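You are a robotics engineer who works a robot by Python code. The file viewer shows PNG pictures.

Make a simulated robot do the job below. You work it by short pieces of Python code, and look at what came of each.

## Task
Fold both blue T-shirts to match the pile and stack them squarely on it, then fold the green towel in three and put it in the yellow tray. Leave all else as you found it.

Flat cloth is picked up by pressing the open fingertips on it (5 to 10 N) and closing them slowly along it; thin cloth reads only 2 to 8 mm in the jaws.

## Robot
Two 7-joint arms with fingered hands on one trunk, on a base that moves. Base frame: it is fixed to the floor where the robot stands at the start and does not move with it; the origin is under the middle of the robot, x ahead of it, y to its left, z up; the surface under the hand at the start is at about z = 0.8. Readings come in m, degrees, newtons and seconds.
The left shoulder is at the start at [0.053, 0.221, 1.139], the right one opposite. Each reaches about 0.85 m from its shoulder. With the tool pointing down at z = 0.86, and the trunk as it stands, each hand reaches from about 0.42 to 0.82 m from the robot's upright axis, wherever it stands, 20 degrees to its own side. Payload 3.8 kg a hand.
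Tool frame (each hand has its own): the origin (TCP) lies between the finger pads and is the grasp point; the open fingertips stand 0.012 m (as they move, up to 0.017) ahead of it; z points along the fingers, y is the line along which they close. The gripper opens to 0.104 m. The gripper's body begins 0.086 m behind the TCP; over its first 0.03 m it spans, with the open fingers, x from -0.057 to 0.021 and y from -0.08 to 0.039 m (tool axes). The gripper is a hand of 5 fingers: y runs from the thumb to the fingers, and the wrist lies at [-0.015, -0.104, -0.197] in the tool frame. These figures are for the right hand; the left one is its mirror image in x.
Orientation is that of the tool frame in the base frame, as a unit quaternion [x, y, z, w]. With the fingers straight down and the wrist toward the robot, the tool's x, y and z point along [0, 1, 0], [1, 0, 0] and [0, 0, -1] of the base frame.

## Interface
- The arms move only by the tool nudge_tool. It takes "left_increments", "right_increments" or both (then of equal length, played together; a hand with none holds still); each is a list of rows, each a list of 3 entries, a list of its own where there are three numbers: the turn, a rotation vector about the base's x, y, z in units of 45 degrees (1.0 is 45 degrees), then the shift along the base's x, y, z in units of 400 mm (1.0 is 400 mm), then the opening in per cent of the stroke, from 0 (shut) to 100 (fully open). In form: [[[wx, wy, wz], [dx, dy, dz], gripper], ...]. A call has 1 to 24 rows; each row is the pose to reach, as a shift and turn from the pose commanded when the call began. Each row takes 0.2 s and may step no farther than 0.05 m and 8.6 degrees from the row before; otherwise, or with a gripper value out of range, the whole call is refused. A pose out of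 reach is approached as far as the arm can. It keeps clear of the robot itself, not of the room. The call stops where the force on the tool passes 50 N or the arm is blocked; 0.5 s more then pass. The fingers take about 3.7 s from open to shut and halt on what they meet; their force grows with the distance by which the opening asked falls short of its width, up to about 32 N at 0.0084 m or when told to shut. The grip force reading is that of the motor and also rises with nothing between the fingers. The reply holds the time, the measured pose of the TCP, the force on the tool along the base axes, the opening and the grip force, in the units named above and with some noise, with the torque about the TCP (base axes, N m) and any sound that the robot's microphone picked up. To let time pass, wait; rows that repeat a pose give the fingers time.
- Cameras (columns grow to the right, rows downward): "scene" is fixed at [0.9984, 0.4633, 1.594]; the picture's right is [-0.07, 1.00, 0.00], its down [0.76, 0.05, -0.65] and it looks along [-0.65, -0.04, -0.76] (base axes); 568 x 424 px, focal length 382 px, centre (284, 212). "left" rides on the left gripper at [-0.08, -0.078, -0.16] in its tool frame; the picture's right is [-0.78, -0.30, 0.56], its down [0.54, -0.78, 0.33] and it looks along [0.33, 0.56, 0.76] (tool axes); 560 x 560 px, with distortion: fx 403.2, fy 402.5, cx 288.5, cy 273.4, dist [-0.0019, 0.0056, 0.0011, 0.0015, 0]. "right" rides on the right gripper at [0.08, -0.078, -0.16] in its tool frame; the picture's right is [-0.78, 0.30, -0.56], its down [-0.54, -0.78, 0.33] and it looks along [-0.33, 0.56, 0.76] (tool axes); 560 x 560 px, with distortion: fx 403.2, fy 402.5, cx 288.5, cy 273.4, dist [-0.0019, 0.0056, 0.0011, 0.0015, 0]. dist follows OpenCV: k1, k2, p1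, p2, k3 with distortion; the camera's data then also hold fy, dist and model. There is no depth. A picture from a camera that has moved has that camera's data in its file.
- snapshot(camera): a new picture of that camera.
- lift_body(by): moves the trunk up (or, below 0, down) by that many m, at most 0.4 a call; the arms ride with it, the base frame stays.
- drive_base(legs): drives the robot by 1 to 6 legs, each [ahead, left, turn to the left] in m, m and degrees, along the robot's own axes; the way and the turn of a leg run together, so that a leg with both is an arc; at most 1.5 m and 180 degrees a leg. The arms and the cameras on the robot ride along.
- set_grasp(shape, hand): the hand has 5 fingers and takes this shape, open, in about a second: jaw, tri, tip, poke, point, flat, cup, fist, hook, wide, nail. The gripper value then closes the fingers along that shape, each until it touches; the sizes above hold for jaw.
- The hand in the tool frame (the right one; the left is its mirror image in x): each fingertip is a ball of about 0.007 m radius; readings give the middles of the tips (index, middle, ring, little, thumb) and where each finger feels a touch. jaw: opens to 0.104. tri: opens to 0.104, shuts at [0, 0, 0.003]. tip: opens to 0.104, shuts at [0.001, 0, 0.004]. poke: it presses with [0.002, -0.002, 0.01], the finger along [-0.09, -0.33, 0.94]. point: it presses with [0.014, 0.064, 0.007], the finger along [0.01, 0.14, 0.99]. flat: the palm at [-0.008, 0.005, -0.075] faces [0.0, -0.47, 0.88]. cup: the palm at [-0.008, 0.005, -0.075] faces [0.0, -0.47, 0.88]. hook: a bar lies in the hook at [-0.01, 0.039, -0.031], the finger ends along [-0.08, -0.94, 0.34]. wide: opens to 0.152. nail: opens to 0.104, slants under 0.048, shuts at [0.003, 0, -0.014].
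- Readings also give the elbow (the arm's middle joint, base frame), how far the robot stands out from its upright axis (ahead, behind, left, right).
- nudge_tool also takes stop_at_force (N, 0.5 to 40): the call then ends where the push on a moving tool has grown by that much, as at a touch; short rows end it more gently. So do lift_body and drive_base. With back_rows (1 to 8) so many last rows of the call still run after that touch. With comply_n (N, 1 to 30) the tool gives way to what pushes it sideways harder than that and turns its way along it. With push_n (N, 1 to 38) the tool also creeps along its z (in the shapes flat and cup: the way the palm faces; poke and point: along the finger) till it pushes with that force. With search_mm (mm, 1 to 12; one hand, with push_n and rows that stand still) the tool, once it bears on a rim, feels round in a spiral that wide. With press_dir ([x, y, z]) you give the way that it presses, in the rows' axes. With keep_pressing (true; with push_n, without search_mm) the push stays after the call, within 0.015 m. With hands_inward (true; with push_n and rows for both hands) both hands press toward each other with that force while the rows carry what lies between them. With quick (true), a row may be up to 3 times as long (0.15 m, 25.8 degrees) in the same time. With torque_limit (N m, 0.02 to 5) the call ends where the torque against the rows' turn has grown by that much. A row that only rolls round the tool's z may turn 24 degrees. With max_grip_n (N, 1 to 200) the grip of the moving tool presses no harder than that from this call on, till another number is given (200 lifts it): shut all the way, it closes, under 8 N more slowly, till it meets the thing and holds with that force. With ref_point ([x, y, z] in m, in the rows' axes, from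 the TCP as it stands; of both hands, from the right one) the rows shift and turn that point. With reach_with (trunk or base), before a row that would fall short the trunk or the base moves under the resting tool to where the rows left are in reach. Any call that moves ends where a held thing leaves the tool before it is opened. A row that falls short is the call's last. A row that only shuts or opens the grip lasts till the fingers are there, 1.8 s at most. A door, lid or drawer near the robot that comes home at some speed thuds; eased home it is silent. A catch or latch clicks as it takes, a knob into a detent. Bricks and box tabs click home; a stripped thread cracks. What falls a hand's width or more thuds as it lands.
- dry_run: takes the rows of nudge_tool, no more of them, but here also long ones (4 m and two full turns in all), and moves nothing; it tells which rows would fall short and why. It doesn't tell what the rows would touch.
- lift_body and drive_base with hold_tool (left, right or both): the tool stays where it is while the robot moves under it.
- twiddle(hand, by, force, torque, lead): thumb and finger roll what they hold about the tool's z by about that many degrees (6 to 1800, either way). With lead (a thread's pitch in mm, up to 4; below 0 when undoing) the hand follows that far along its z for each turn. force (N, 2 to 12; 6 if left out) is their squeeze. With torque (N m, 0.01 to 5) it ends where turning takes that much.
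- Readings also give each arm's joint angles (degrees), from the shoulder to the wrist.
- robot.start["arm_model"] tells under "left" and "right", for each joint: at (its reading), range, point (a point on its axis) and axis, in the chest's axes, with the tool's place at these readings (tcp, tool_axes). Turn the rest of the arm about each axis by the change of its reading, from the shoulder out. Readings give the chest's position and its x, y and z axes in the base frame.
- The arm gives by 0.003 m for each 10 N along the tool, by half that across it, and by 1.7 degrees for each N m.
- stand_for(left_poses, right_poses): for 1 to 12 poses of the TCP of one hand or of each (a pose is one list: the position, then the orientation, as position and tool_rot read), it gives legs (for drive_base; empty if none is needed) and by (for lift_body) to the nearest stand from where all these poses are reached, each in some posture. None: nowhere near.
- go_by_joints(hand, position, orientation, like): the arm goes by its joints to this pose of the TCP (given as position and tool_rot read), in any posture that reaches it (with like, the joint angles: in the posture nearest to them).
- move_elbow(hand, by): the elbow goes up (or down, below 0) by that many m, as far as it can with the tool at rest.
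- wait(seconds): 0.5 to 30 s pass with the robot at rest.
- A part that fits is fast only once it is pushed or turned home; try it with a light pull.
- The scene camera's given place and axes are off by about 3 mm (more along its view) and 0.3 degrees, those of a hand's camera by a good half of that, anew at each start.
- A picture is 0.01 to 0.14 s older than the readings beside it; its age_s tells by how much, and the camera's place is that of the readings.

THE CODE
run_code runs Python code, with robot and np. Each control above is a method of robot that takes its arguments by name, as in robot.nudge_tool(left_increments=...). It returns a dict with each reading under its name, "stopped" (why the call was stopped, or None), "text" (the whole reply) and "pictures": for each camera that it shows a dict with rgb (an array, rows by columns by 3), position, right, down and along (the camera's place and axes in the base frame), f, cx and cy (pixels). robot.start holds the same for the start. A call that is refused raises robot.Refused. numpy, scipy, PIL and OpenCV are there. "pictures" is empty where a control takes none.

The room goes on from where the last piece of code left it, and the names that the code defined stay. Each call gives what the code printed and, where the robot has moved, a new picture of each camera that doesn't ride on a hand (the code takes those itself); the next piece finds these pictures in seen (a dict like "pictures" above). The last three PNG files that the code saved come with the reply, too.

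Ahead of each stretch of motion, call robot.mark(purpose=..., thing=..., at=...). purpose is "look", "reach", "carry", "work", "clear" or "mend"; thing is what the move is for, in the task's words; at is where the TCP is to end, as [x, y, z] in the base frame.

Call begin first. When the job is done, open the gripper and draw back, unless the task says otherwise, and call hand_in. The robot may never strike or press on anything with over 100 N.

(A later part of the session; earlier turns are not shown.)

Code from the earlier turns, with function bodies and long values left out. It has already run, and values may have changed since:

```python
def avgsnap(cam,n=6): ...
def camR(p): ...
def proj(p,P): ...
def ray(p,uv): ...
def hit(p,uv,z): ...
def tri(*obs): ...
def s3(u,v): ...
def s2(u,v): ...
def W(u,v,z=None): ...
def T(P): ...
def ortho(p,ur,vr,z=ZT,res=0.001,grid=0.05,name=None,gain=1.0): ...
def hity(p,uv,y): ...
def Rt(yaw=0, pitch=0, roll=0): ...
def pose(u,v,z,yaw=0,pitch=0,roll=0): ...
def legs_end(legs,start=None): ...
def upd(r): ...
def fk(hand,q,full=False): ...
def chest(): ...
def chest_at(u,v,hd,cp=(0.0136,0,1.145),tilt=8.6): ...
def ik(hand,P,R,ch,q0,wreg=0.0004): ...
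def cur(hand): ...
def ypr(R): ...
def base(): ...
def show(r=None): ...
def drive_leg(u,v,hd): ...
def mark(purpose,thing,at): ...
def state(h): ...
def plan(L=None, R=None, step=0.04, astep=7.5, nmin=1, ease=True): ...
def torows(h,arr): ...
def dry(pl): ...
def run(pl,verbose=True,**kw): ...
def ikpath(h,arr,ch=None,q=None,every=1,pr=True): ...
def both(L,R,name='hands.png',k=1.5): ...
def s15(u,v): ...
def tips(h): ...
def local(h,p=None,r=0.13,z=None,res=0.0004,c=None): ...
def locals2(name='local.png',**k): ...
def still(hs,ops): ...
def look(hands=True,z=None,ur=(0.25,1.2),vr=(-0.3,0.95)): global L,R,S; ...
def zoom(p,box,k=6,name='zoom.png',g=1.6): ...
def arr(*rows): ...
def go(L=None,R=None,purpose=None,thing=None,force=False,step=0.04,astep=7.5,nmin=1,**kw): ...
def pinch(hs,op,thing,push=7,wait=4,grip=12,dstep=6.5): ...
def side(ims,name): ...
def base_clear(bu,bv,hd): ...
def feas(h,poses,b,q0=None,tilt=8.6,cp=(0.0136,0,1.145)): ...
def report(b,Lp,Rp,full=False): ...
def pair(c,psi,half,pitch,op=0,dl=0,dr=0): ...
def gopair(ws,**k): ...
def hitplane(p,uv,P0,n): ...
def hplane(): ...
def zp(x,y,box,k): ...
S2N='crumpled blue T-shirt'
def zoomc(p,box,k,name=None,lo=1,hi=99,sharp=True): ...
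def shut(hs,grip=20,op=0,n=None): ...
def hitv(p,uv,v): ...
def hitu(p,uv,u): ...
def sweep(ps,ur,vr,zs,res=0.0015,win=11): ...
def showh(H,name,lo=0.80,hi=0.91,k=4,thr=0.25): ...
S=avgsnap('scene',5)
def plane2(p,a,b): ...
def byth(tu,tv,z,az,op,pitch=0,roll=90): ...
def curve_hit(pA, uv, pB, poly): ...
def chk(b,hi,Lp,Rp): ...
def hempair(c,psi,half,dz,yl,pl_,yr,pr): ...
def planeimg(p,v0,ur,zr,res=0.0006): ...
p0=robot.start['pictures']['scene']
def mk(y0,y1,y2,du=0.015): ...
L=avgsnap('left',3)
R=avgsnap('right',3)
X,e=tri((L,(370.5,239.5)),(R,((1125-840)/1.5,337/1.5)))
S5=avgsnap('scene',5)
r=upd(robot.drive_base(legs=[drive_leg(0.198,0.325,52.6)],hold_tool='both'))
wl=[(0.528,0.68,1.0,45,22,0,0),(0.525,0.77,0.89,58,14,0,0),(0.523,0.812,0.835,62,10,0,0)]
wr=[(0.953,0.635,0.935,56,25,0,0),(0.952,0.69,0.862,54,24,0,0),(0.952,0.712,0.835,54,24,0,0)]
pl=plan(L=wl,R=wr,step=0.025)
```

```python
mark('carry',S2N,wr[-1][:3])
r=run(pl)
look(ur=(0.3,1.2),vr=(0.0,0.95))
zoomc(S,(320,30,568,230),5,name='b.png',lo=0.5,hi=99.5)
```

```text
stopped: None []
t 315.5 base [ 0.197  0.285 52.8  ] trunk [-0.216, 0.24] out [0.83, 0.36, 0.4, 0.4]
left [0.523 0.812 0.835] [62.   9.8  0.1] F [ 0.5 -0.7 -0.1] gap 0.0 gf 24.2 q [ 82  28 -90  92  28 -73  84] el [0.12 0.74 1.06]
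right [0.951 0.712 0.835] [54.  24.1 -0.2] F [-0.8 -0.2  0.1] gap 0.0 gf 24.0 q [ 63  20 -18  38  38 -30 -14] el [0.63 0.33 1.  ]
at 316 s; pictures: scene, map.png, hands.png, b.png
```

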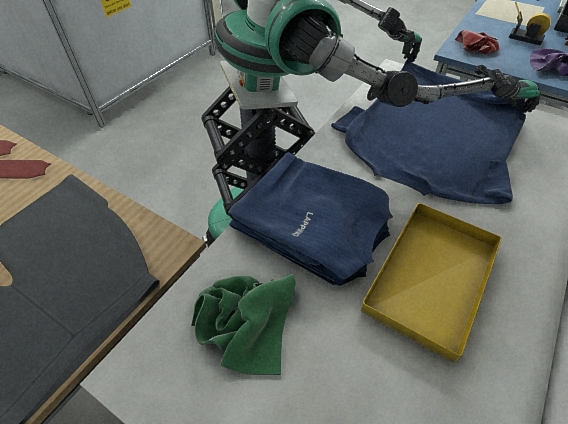

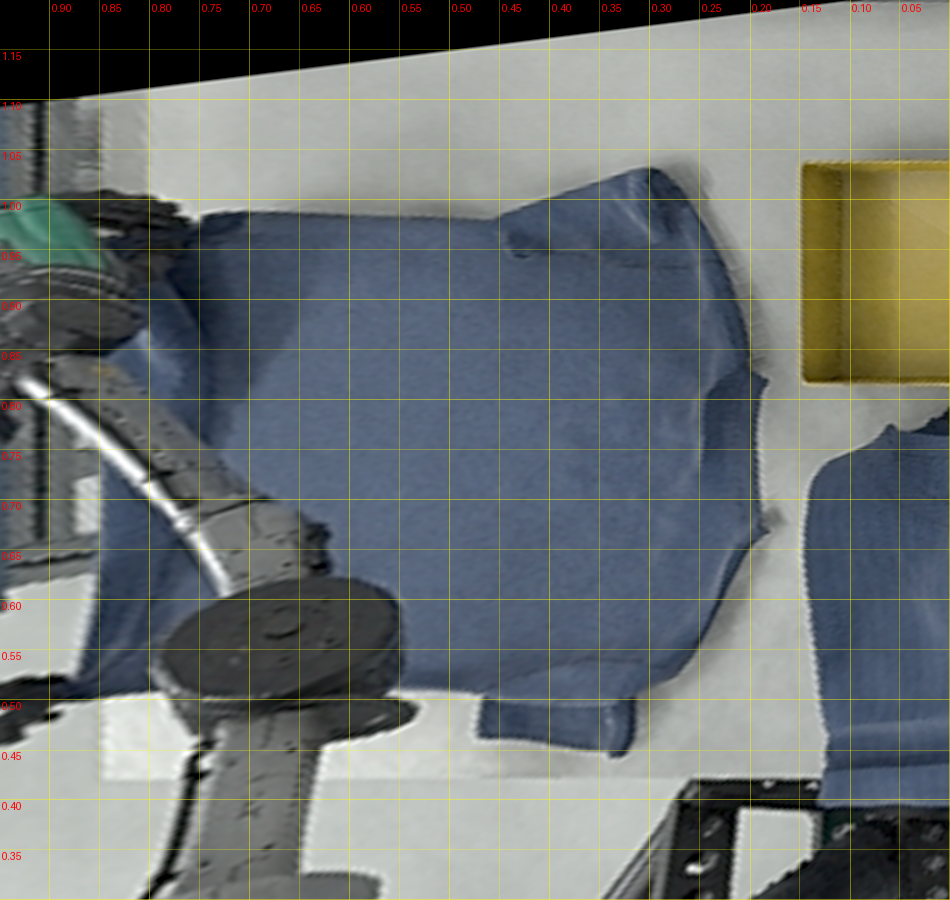

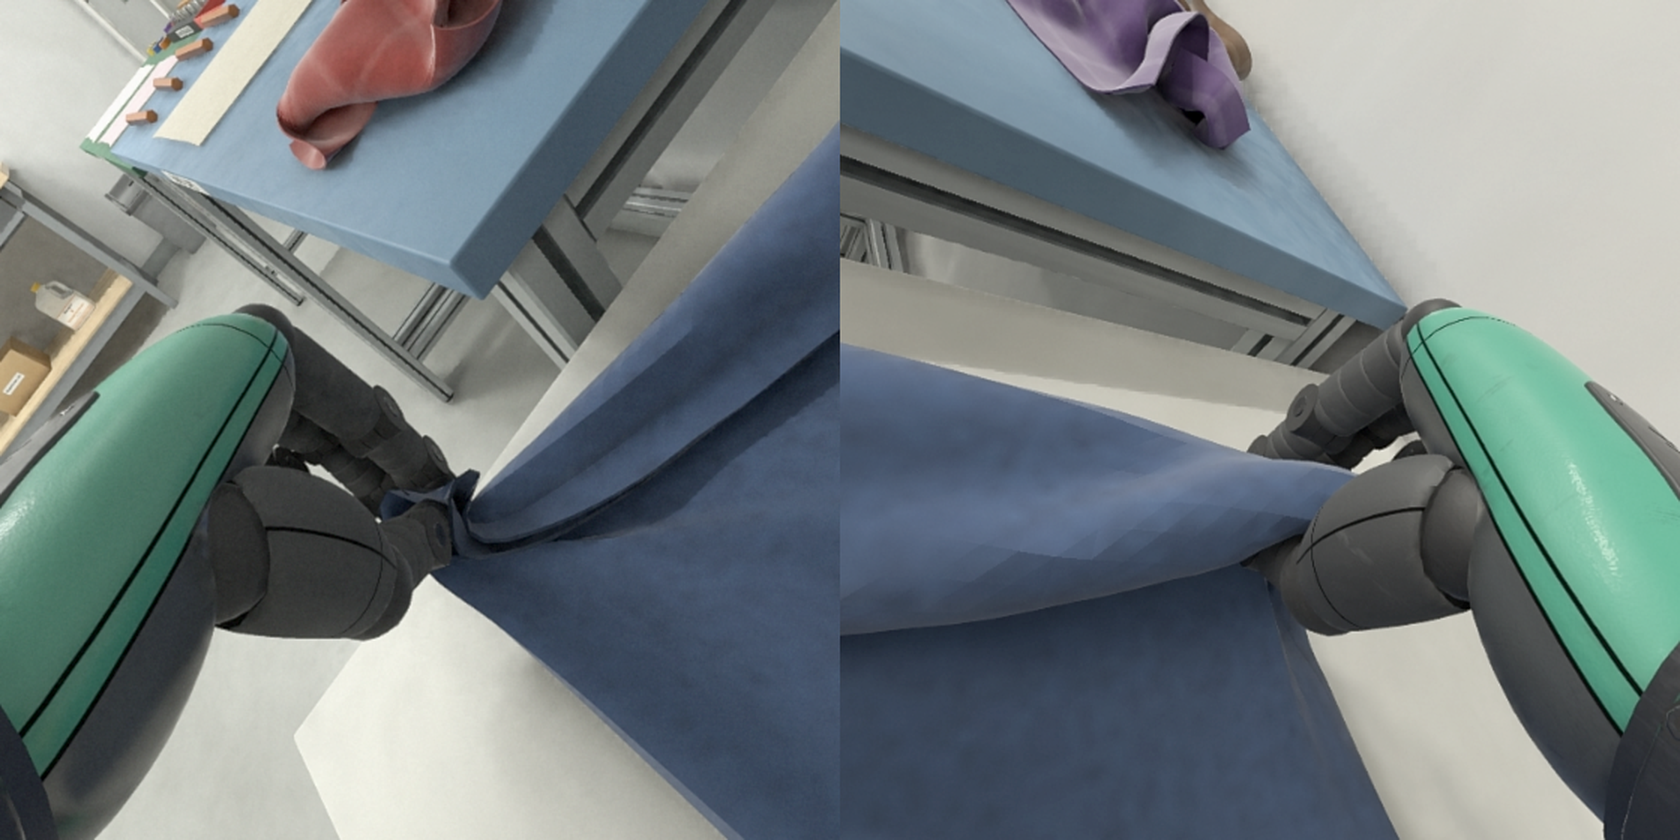

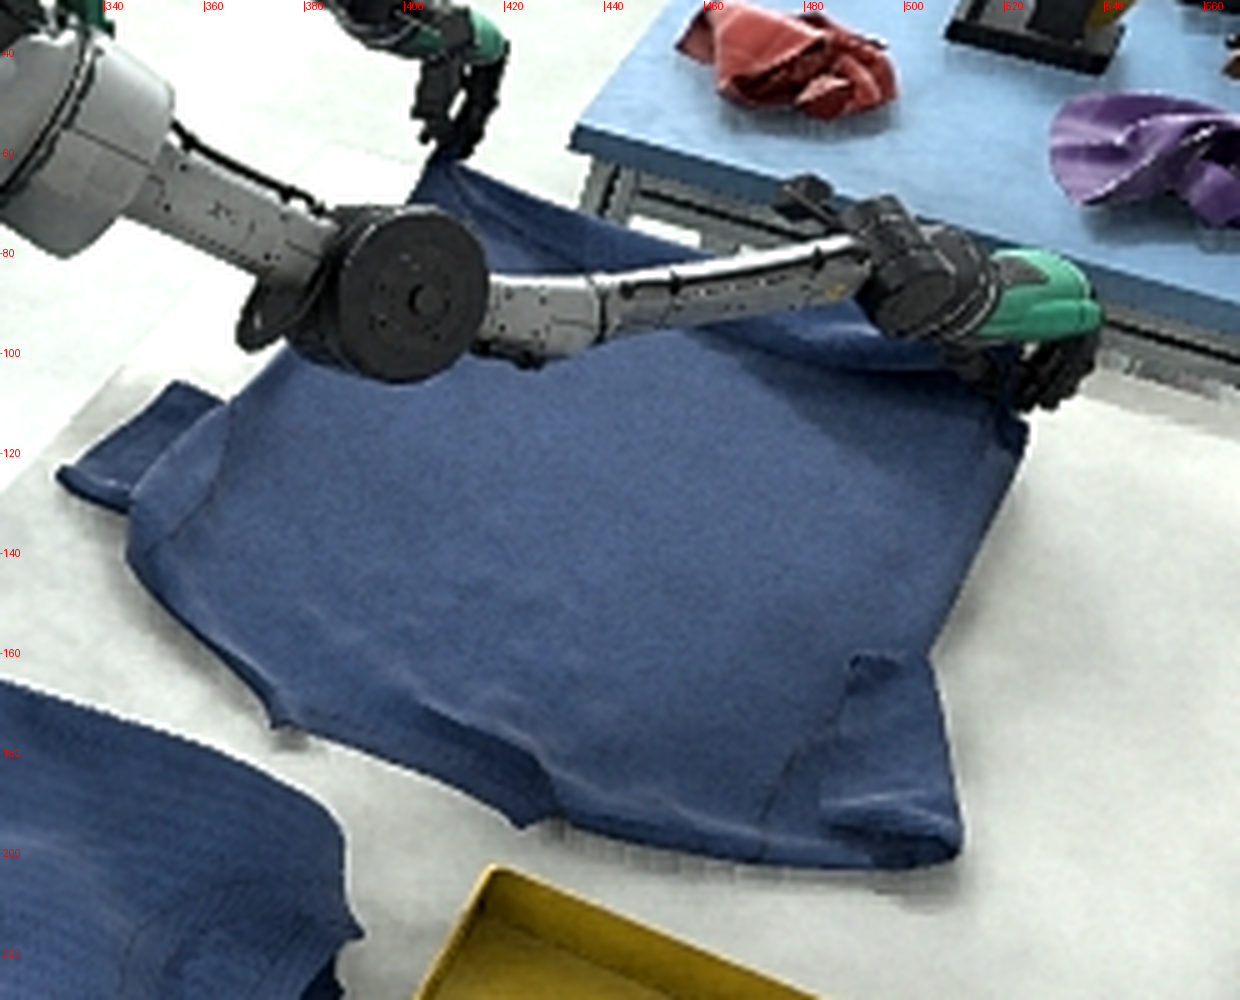

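```python
rows=np.array([(0.951+0.002*i,0.712+0.005*i,0.835+0.001*i,54,24+0.5*i,0,min(36,7*i)) for i in range(1,8)])
print(dry({'right':rows}))
mark('work',S2N,rows[-1][:3])
r=run({'right':rows})
look(ur=(0.3,1.2),vr=(0.0,0.95))
zoomc(S,(380,30,568,160),6,name='b.png',lo=0.5,hi=99.5)
```

```text
[('right hand would fall short', 'row 6, 7 (row 6: the arm is stretched; short by 0.007 m and 1.0 degrees; the last pose is in reach with the trunk moved by -0.1 m; with reach_with the robot looks for a place from which the rows are in reach)')]
stopped: None [('right hand out of reach, approached as far as the arm can', 'row 6 (row 6: the arm is stretched; short by 0.007 m and 1.0 degrees)')]
t 318.0 base [ 0.197  0.285 52.8  ] trunk [-0.216, 0.24] out [0.86, 0.36, 0.4, 0.4]
left [0.523 0.812 0.835] [62.   9.9  0. ] F [-0.  -0.6  0. ] gap 0.0 gf 23.6 q [ 82  28 -90  92  28 -73  84] el [0.12 0.74 1.06]
right [0.959 0.736 0.84 ] [54.  26.   0.1] F [-0.1 -0.2  0.2] gap 0.0363 gf 0.1 q [ 76  11  11  13  31 -22 -41] el [0.62 0.37 1.05]
at 318 s; pictures: scene, map.png, hands.png, b.png
```

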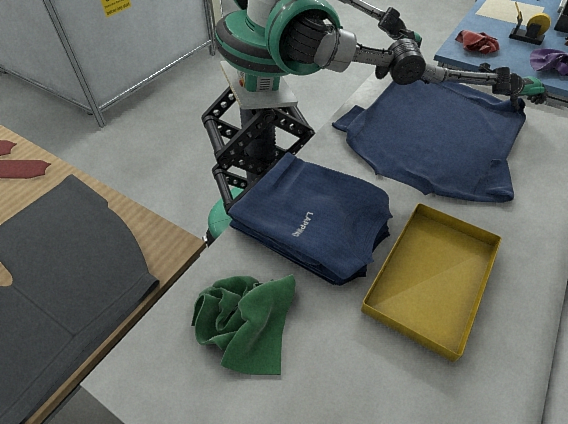

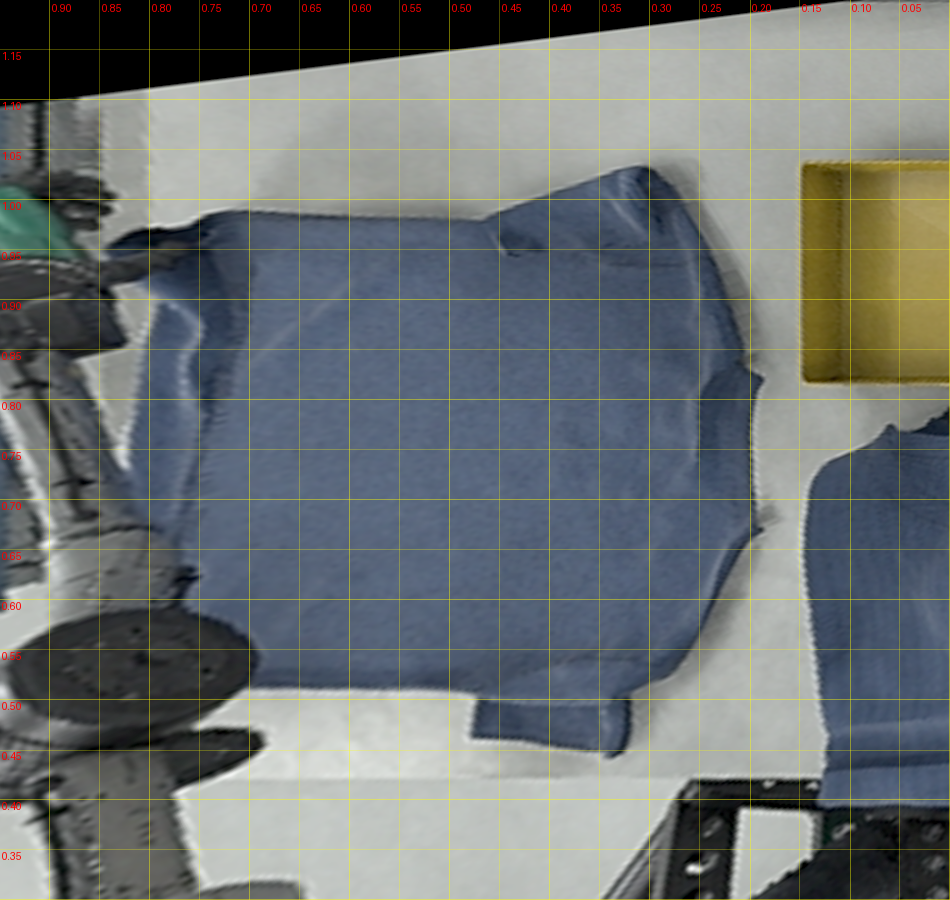

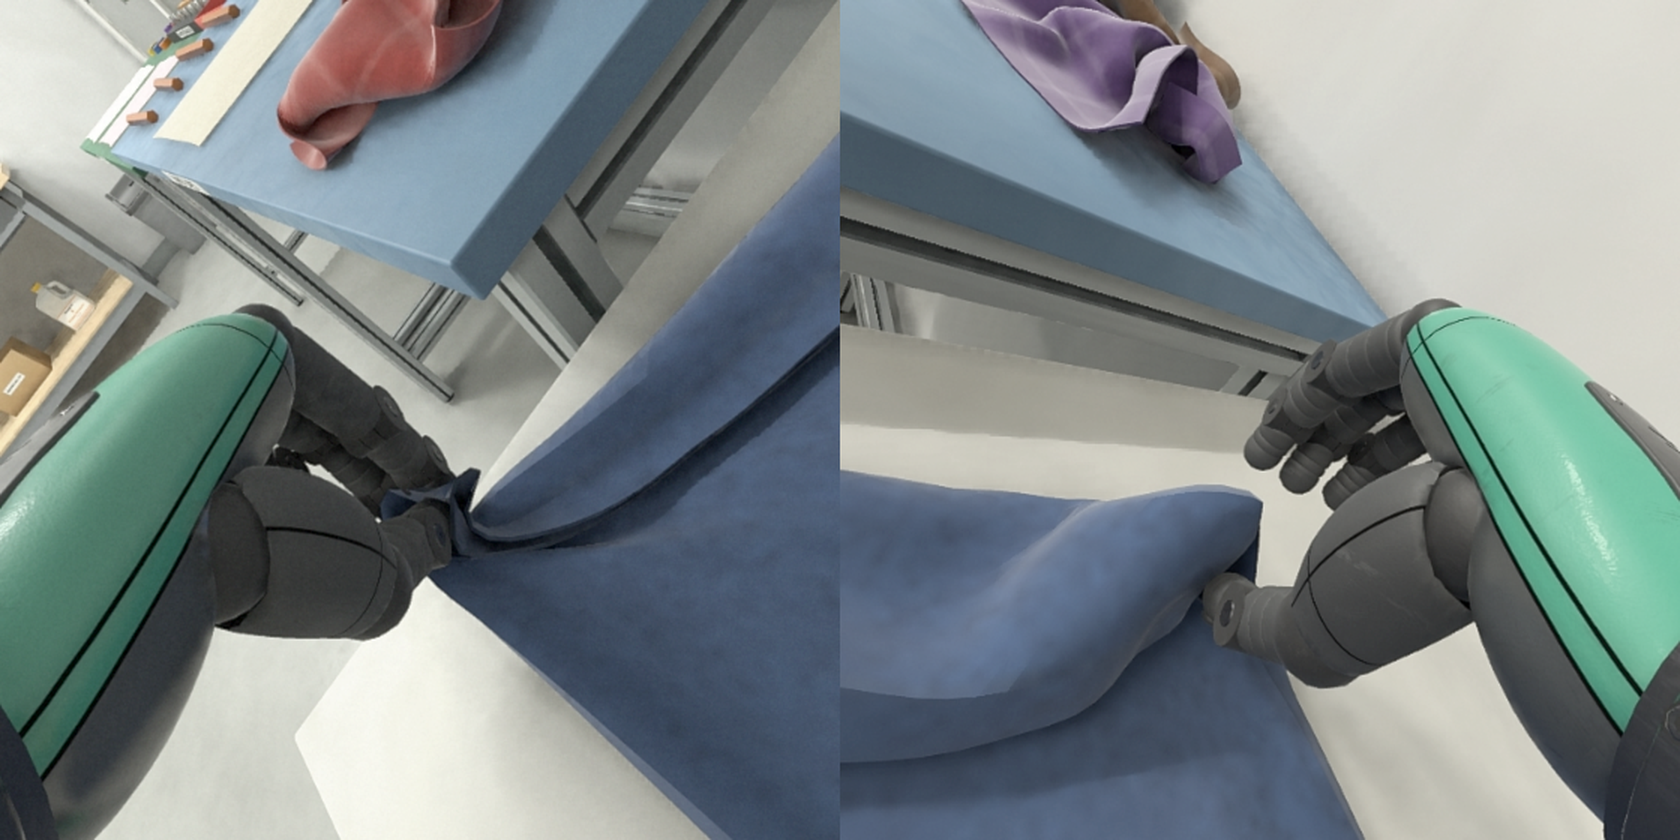

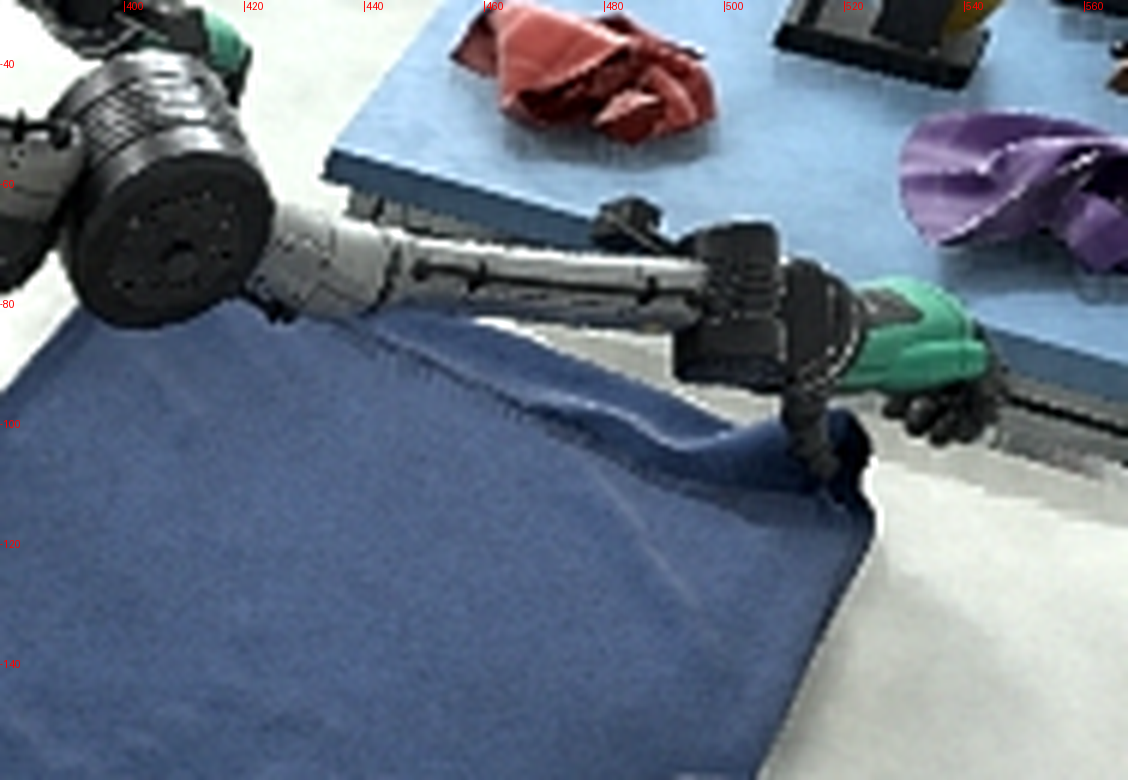

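```python
mark('work',S2N,T(cur('right')[0]))
r=upd(robot.drive_base(legs=[drive_leg(0.2,0.47,50)],hold_tool='both'));show(r)
wr=[(0.955,0.765,0.852,56,28,0,36),(0.958,0.81,0.874,60,30,0,30),(0.962,0.865,0.882,64,30,0,22)]
pl=plan(R=wr,step=0.016);print(dry(pl),len(pl['right']))
ikpath('right',pl['right'],every=3);print(tips('right').round(3))
```

```text
stopped: None []
t 322.5 base [ 0.196  0.472 50.2  ] trunk [-0.216, 0.24] out [0.74, 0.38, 0.34, 0.49]
left [0.521 0.811 0.836] [62.3 10.   0.1] F [ 0.3 -0.6 -0.3] gap 0.0 gf 23.4 q [  78   19  -93  111   23 -100  102] el [0.19 0.9  1.03]
right [0.957 0.737 0.84 ] [53.8 26.5 -0.1] F [-0.2 -0.   0.1] gap 0.0365 gf 0.1 q [ 37  17  16  74  37 -49 -32] el [0.58 0.43 0.91]
[('every row is in reach', '')] 10
right [ 0.96  0.74  0.84 54.32 26.89 -0.07] err 0.000 0.0 [ 38  17  16  73  37 -48 -33] [0.58 0.43 0.91]
right [ 0.96  0.78  0.86 57.75 29.13  0.  ] err 0.000 0.0 [ 44  16  14  67  39 -47 -36] [0.59 0.45 0.93]
right [ 0.96  0.83  0.88 61.35 30.    0.  ] err 0.000 0.0 [ 53  15  11  56  42 -45 -42] [0.6  0.48 0.96]
right [ 0.96  0.86  0.88 64.   30.    0.  ] err 0.000 0.0 [ 62  14  10  42  44 -42 -49] [0.62 0.51 0.99]
[[0.967 0.76  0.848]
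 [0.98  0.75  0.848]
 [0.994 0.739 0.853]
 [1.003 0.727 0.864]
 [0.944 0.719 0.826]]
at 323 s; pictures: scene
```

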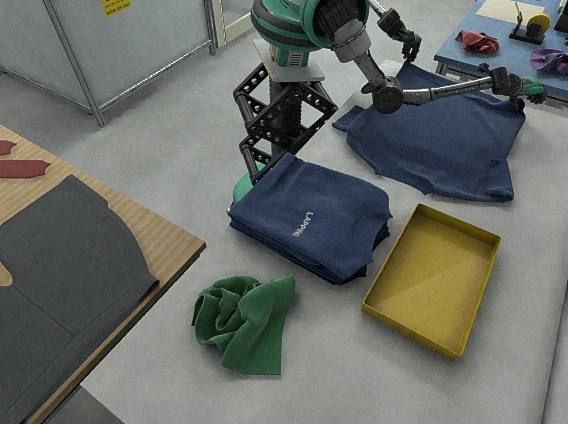

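```python
mark('work',S2N,wr[-1][:3])
r=run(pl)
look(ur=(0.3,1.2),vr=(0.0,0.95))
zoomc(S,(380,30,568,160),6,name='b.png',lo=0.5,hi=99.5)
```

```text
stopped: None []
t 325.4 base [ 0.196  0.472 50.2  ] trunk [-0.216, 0.24] out [0.84, 0.38, 0.34, 0.45]
left [0.521 0.812 0.835] [62.3 10.   0.1] F [ 0.3 -0.5 -0.3] gap 0.0 gf 24.2 q [  78   19  -93  111   23 -100  102] el [0.19 0.9  1.03]
right [0.962 0.865 0.881] [63.9 30.1 -0.1] F [-0.2 -0.2  0.1] gap 0.024 gf 0.0 q [ 62  14   8  42  46 -42 -48] el [0.62 0.51 0.99]
at 325 s; pictures: scene, map.png, hands.png, b.png
```

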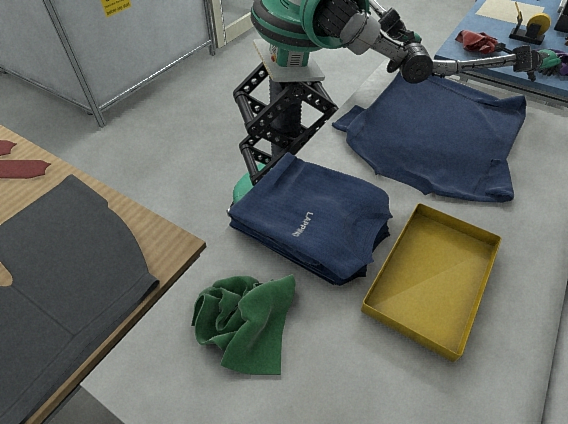

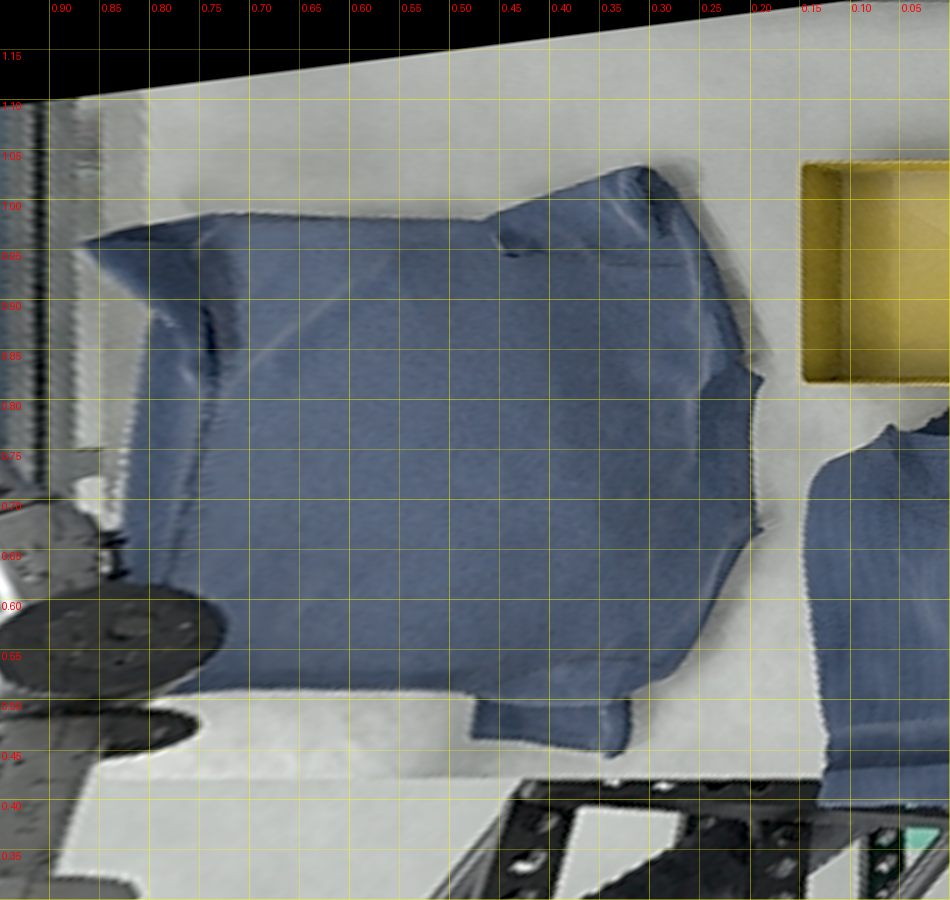

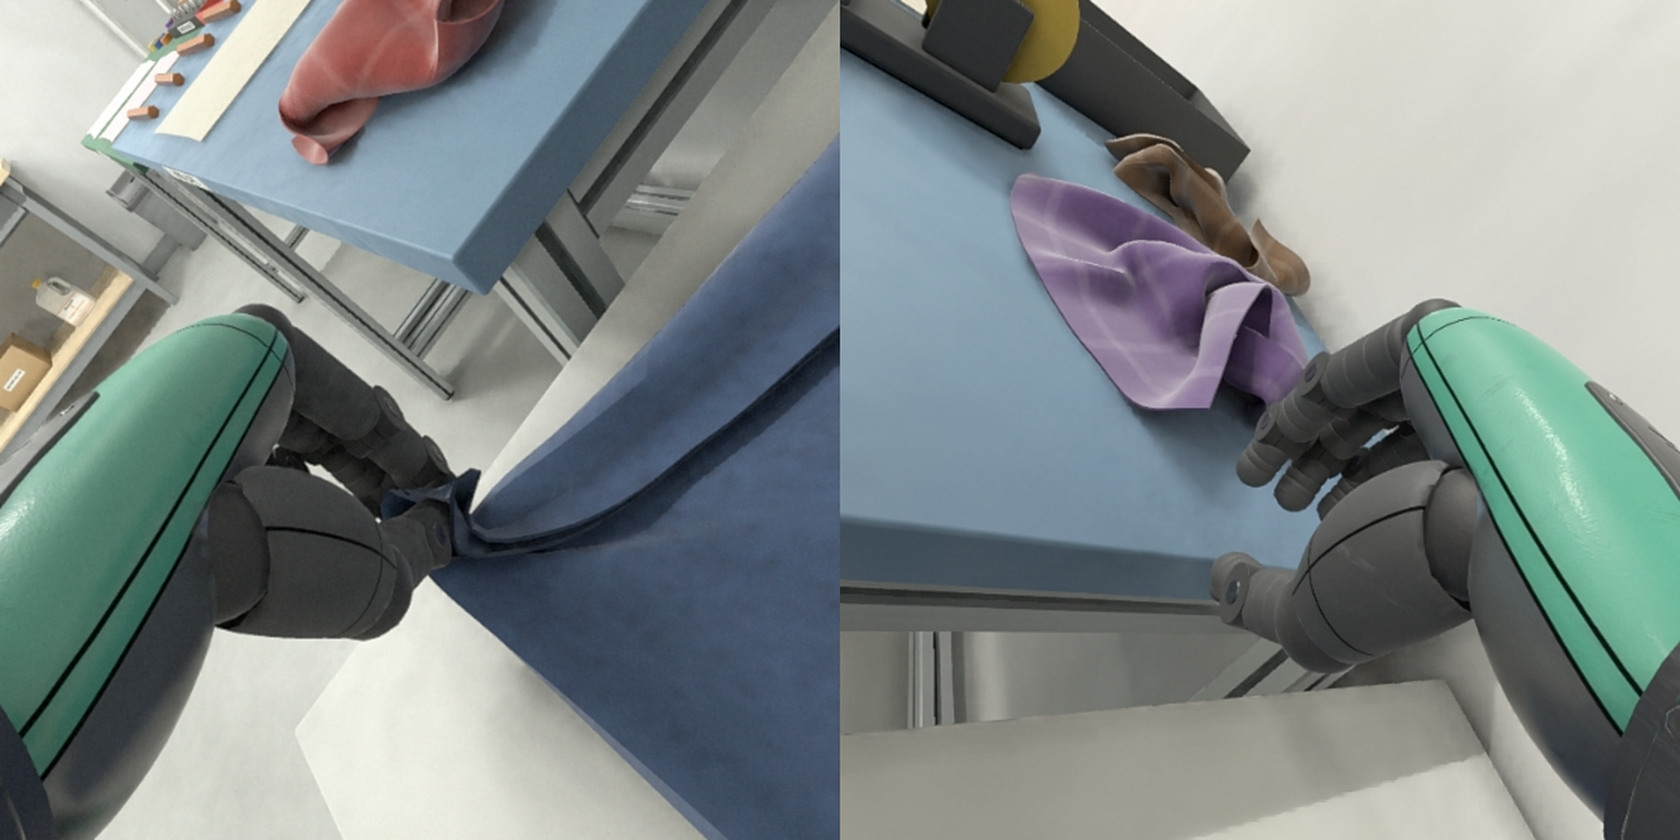

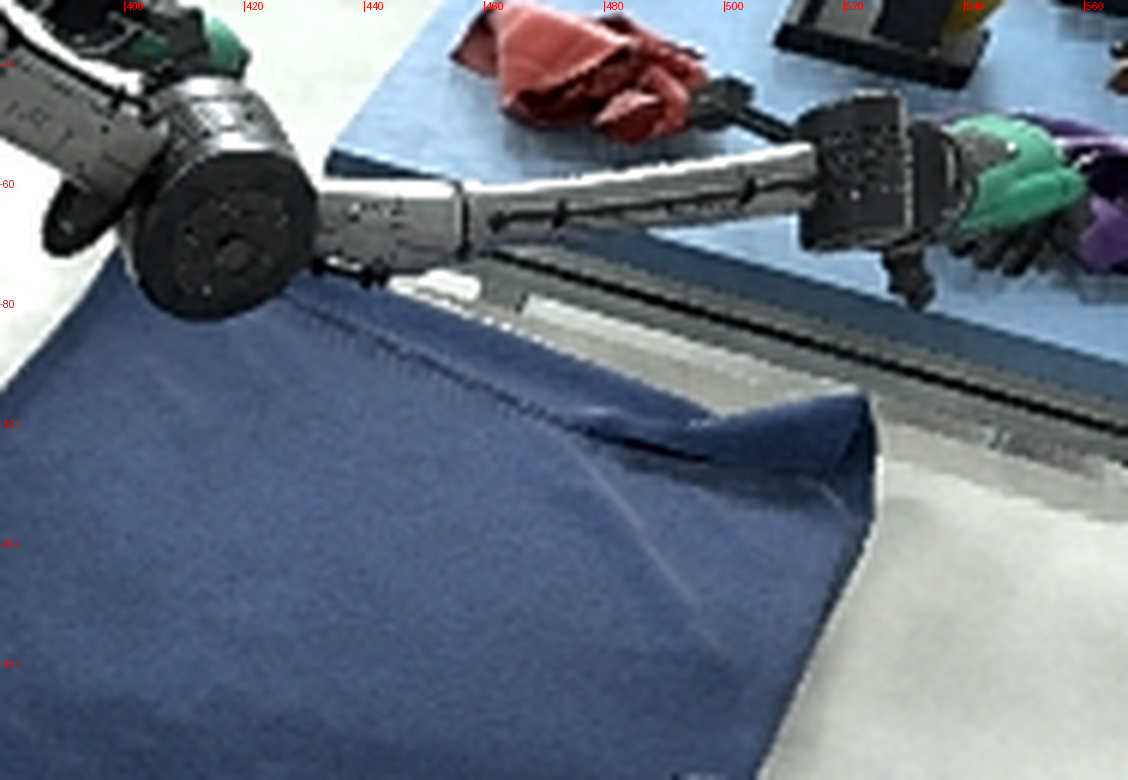

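```python
wl=[(0.519,0.814,0.832,63,10,0,22),(0.514,0.830,0.835,66,12,0,38),(0.505,0.86,0.85,68,14,0,40),(0.49,0.85,0.93,60,12,0,40)]
wr=[(0.955,0.845,0.905,64,28,0,20),(0.935,0.79,0.925,66,24,0,16),(0.91,0.73,0.92,68,18,0,12),(0.885,0.69,0.895,70,14,0,10)]
pl=plan(L=wl,R=wr,step=0.02);print(dry(pl),len(pl['left']))
mark('clear',S2N,wl[-1][:3])
r=run(pl)
look(ur=(0.3,1.2),vr=(0.0,0.95))
zoomc(S,(380,30,568,160),6,name='b.png',lo=0.5,hi=99.5)
```

```text
[('every row is in reach', '')] 14
stopped: None []
t 329.2 base [ 0.196  0.472 50.2  ] trunk [-0.216, 0.24] out [0.66, 0.38, 0.39, 0.5]
left [0.491 0.85  0.93 ] [60.1 11.9  0.1] F [-0.1 -0.5 -0.3] gap 0.0411 gf 0.1 q [  85   29  -84  122   31 -102   94] el [0.14 0.93 1.08]
right [0.885 0.69  0.895] [70.1 14.1  0.2] F [0. 0. 0.] gap 0.0117 gf 0.1 q [ 35  25  16  89  46 -78 -32] el [0.6  0.39 0.92]
at 329 s; pictures: scene, map.png, hands.png, b.png
```

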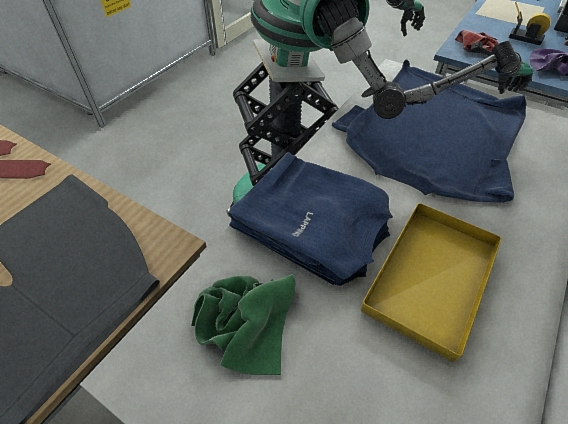

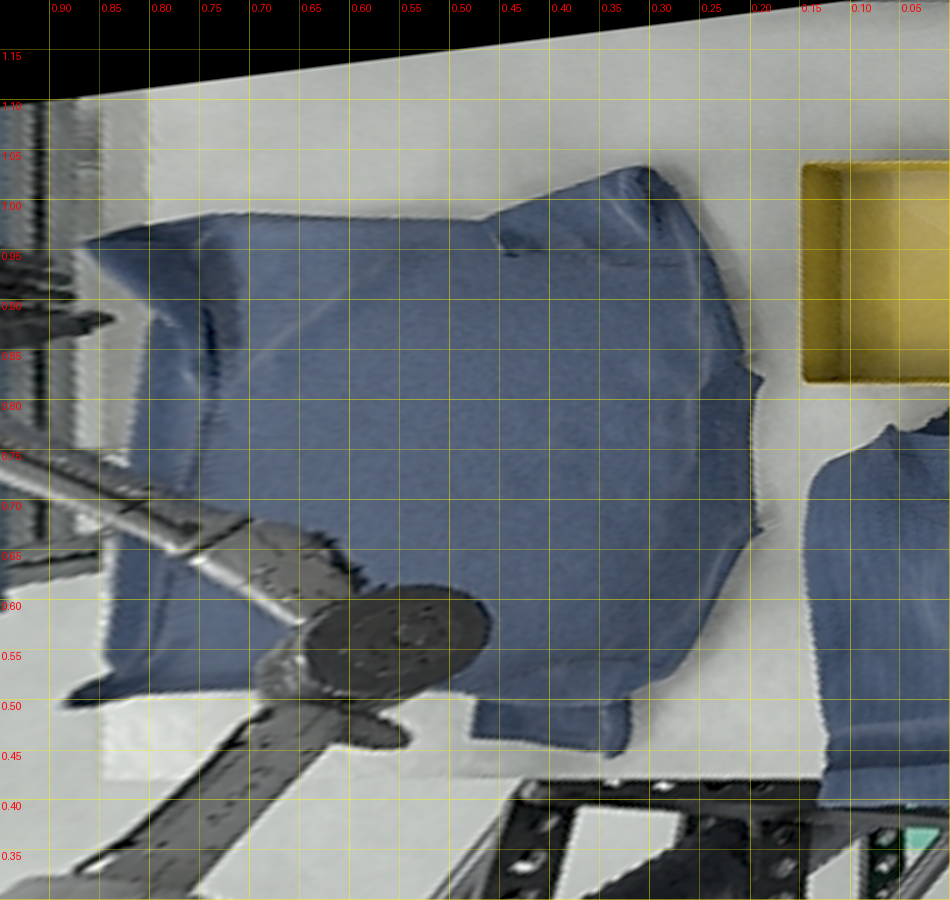

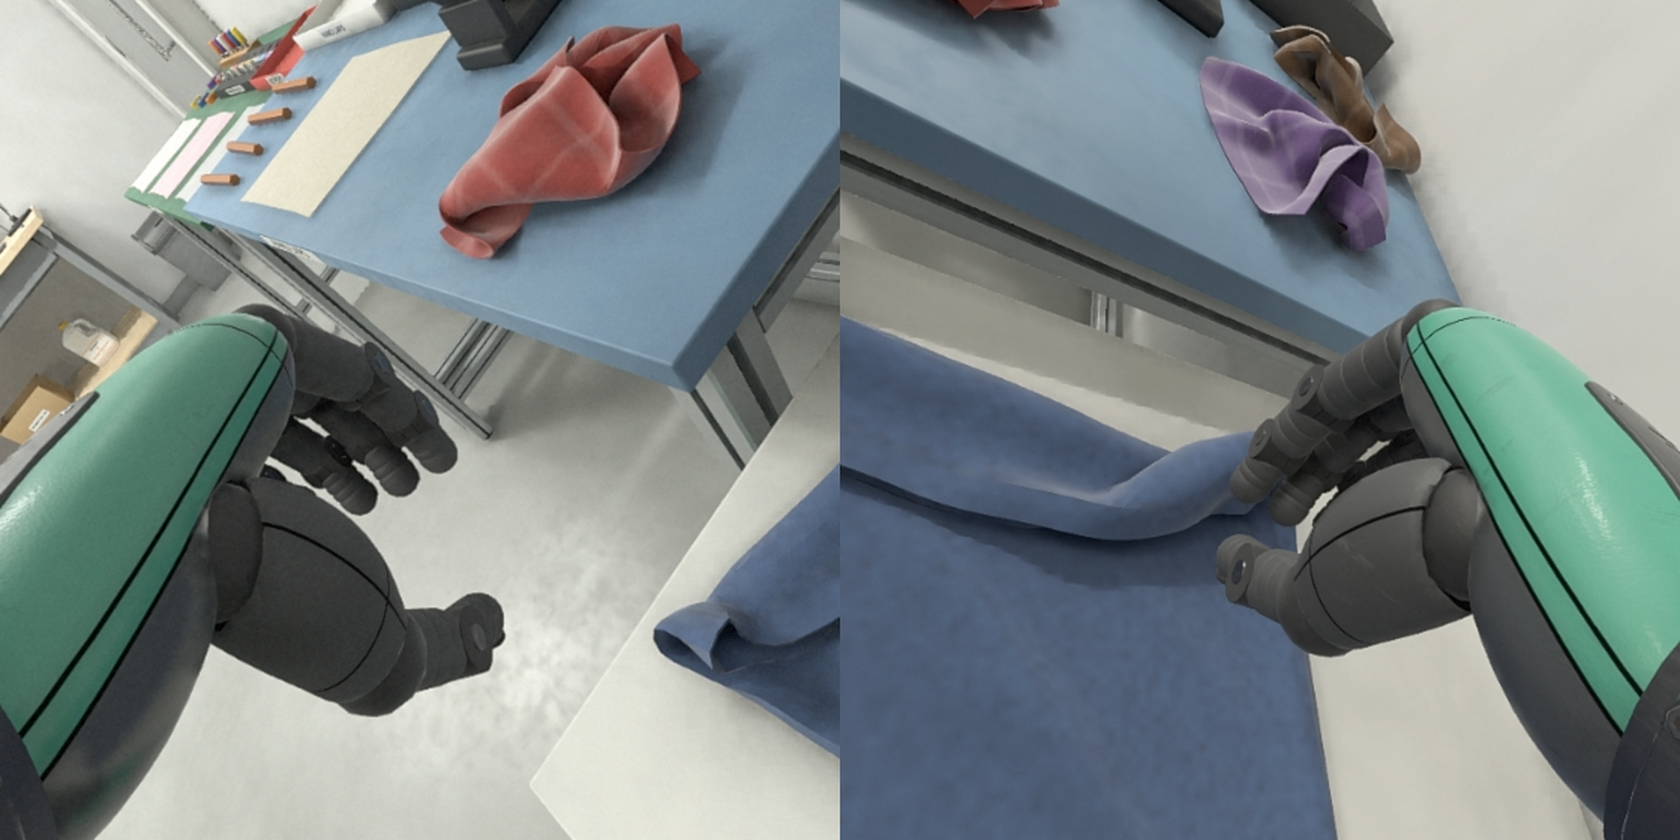

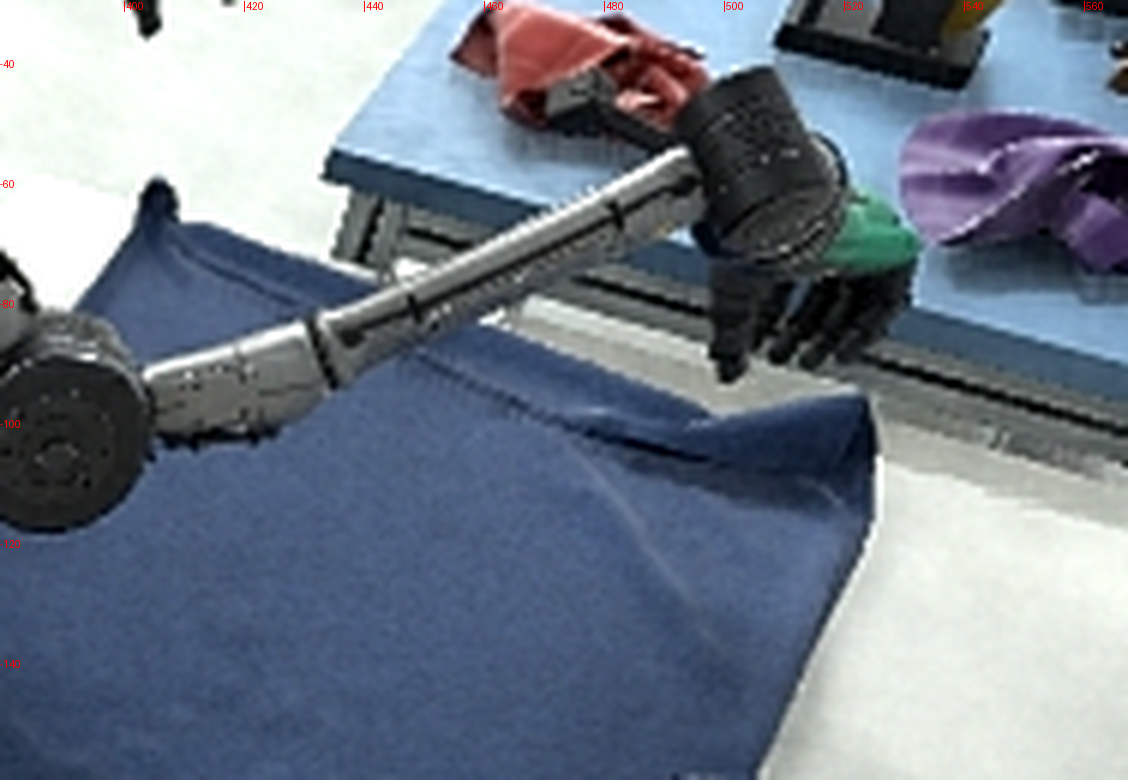

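```python
wr=[(0.84,0.55,0.92,58,10,0,40),(0.77,0.33,0.90,35,3,0,75),(0.743,0.245,0.85,25,0,0,85),(0.742,0.243,0.822,25,0,0,85)]
pl=plan(R=wr,step=0.04);print(dry(pl),len(pl['right']))
ikpath('right',np.r_[pl['right'][::3],[(0.742,0.243,0.81,25,0,0,85),(0.732,0.172,0.81,25,0,0,85)]]);
for uv,uv2 in [((497,105.5),((1115-840)/1.5,540/1.5))]:
    X,e=tri((S,uv),(R,uv2));print(T(X).round(3),e)
print(T(tri((S,(405.5,59)),(L,(655/1.5,632/1.5)))[0]).round(3))
```

```text
[('every row is in reach', '')] 14
right [ 0.88  0.67  0.9  68.64 13.58  0.16] err 0.000 0.0 [ 32  26  18  93  46 -80 -30] [0.59 0.38 0.91]
right [ 0.84  0.56  0.92 58.96 10.31  0.  ] err 0.000 0.0 [ 18  25  33 114  44 -92 -23] [0.55 0.33 0.89]
right [ 0.81  0.45  0.92 47.71  6.81  0.  ] err 0.000 0.0 [   7   20   51  127   45 -100  -22] [0.5  0.3  0.87]
right [ 0.77  0.33  0.9  35.48  3.15  0.  ] err 0.000 0.0 [  -1   14   70  132   46 -104  -25] [0.45 0.28 0.86]
right [ 0.74  0.24  0.84 25.    0.    0.  ] err 0.000 0.0 [ -7   4  81 128  45 -98 -32] [0.39 0.28 0.86]
right [ 0.74  0.24  0.81 25.    0.    0.  ] err 0.000 0.0 [ -8   1  80 126  44 -93 -36] [0.38 0.29 0.86]
right [ 0.73  0.17  0.81 25.    0.    0.  ] err 0.000 0.0 [-11   5  89 118  52 -95 -43] [0.38 0.26 0.87]
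[0.883 0.721 0.813] [0.008170865709812245, 0.008170865709812281]
[0.505 0.822 0.835]
at 329 s; pictures: scene
```

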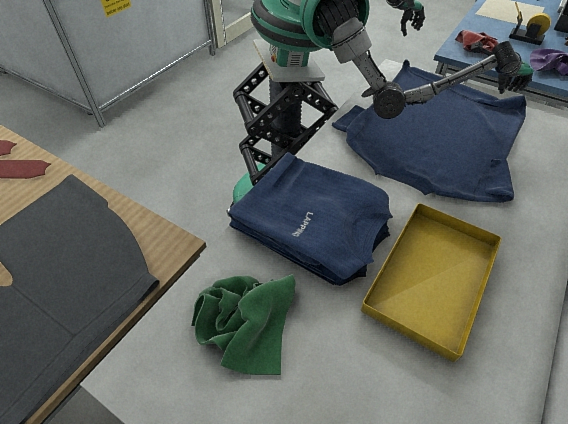

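```python
mark('reach',S2N,(0.742,0.243,0.822))
r=upd(robot.move_elbow(hand='right',by=0.15));show(r)
pl=plan(R=wr,step=0.04);print(dry(pl),len(pl['right']))
ikpath('right',np.r_[pl['right'][::3],[(0.742,0.243,0.81,25,0,0,85),(0.732,0.172,0.81,25,0,0,85)]]);
```

```text
stopped: None []
t 331.1 base [ 0.196  0.472 50.2  ] trunk [-0.216, 0.24] out [0.66, 0.38, 0.39, 0.56]
left [0.491 0.85  0.93 ] [60.1 11.9  0.1] F [ 0.2 -0.5 -0.2] gap 0.0411 gf 0.1 q [  85   29  -85  122   30 -102   94] el [0.14 0.93 1.08]
right [0.885 0.69  0.895] [69.8 14.  -0.2] F [-0.1 -0.3  0. ] gap 0.0117 gf 0.1 q [ 52  71 -44  89  85 -40 -12] el [0.67 0.27 1.07]
[('every row is in reach', '')] 14
right [ 0.88  0.67  0.9  68.39 13.5  -0.16] err 0.000 0.0 [ 50  75 -44  93  85 -38  -8] [0.67 0.25 1.08]
right [ 0.84  0.56  0.92 58.92 10.3  -0.  ] err 0.000 0.0 [ 50 104 -55 114  89 -27   8] [0.61 0.17 1.19]
right [ 0.81  0.45  0.92 47.73  6.81  0.  ] err 0.000 0.0 [ 53 126 -69 127  90 -17  13] [0.53 0.13 1.25]
right [ 0.77  0.33  0.9  35.47  3.14  0.  ] err 0.000 0.0 [ 59 143 -85 132  97 -14   6] [0.45 0.11 1.28]
right [ 0.74  0.24  0.84 25.    0.    0.  ] err 0.000 0.0 [ 47 143 -98 128  88   2  16] [0.47 0.13 1.3 ]
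right [ 0.74  0.24  0.81 25.    0.    0.  ] err 0.000 0.0 [ 37 136 -98 126 106  13   1] [0.51 0.15 1.3 ]
right [ 0.73  0.17  0.81 25.    0.    0.  ] err 0.000 0.0 [  25  135 -103  118   82   29   27] [0.54 0.18 1.31]
at 331 s; pictures: scene
```

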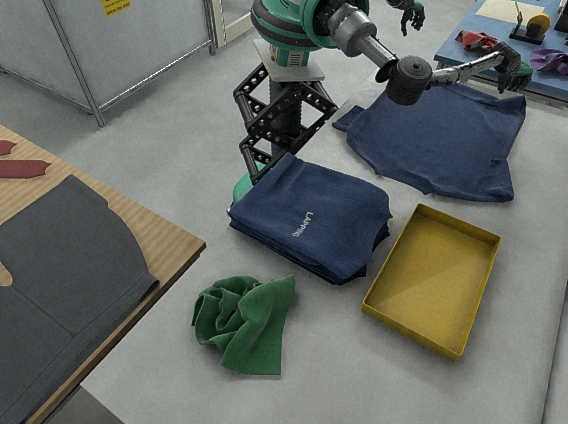

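```python
print(base_clear(0.21,0.49,4))
mark('reach',S2N,(0.742,0.243,0.822))
r=upd(robot.drive_base(legs=[drive_leg(0.21,0.49,4)]));show(r)
wr=[(0.79,0.21,0.875,22,5,0,60),(0.746,0.241,0.842,22,0,0,85),(0.742,0.243,0.82,22,0,0,85)]
wl=[(0.75,0.57,0.93,18,10,0,25),(0.81,0.585,0.92,22,8,0,12),(0.85,0.59,0.905,25,6,0,8)]
pl=plan(L=wl,R=wr,step=0.03);print(dry(pl),len(pl['right']))
ikpath('right',np.r_[pl['right'][::3],[(0.742,0.243,0.81,22,0,0,85),(0.732,0.172,0.81,22,0,0,85)]]);ikpath('left',pl['left'][::3]);
```

```text
(np.float64(0.057), np.float64(0.071))
stopped: None []
t 333.6 base [0.21 0.49 3.6 ] trunk [-0.217, 0.24] out [0.66, 0.39, 0.39, 0.56]
left [0.689 0.539 0.93 ] [13.6 11.9  0.1] F [-0.3 -0.3  0. ] gap 0.0411 gf 0.0 q [  85   29  -85  122   30 -102   94] el [0.51 0.85 1.08]
right [0.844 0.142 0.895] [23.4 14.  -0.1] F [-0.1  0.   0. ] gap 0.0117 gf 0.1 q [ 51  71 -44  89  85 -40 -12] el [0.39 0.01 1.07]
[('every row is in reach', '')] 8
right [ 0.84  0.15  0.89 23.07 12.49 -0.08] err 0.000 0.0 [ 52  71 -44  92  81 -41  -7] [0.39 0.01 1.07]
right [ 0.78  0.22  0.87 22.    3.99  0.  ] err 0.000 0.0 [ 50  71 -47 106  67 -50  14] [0.39 0.01 1.07]
right [ 0.74  0.24  0.83 22.    0.    0.  ] err 0.000 0.0 [ 46  71 -50 112  59 -51  22] [0.38 0.01 1.06]
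right [ 0.74  0.24  0.81 22.    0.    0.  ] err 0.000 0.0 [ 45  71 -51 111  57 -49  22] [0.38 0.01 1.05]
right [ 0.73  0.17  0.81 22.    0.    0.  ] err 0.000 0.0 [ 42  81 -51 108  70 -40  11] [ 0.35 -0.01  1.09]
left [ 0.7   0.54  0.93 14.17 11.68  0.08] err 0.000 0.0 [  85   30  -84  121   31 -101   93] [0.51 0.85 1.08]
left [ 0.76  0.57  0.93 18.6   9.72  0.  ] err 0.000 0.0 [ 86  30 -82 109  33 -95  88] [0.51 0.85 1.08]
left [ 0.84  0.59  0.91 23.98  6.73  0.  ] err 0.000 0.0 [ 86  23 -81  87  35 -87  83] [0.52 0.82 1.08]
at 334 s; pictures: scene
```

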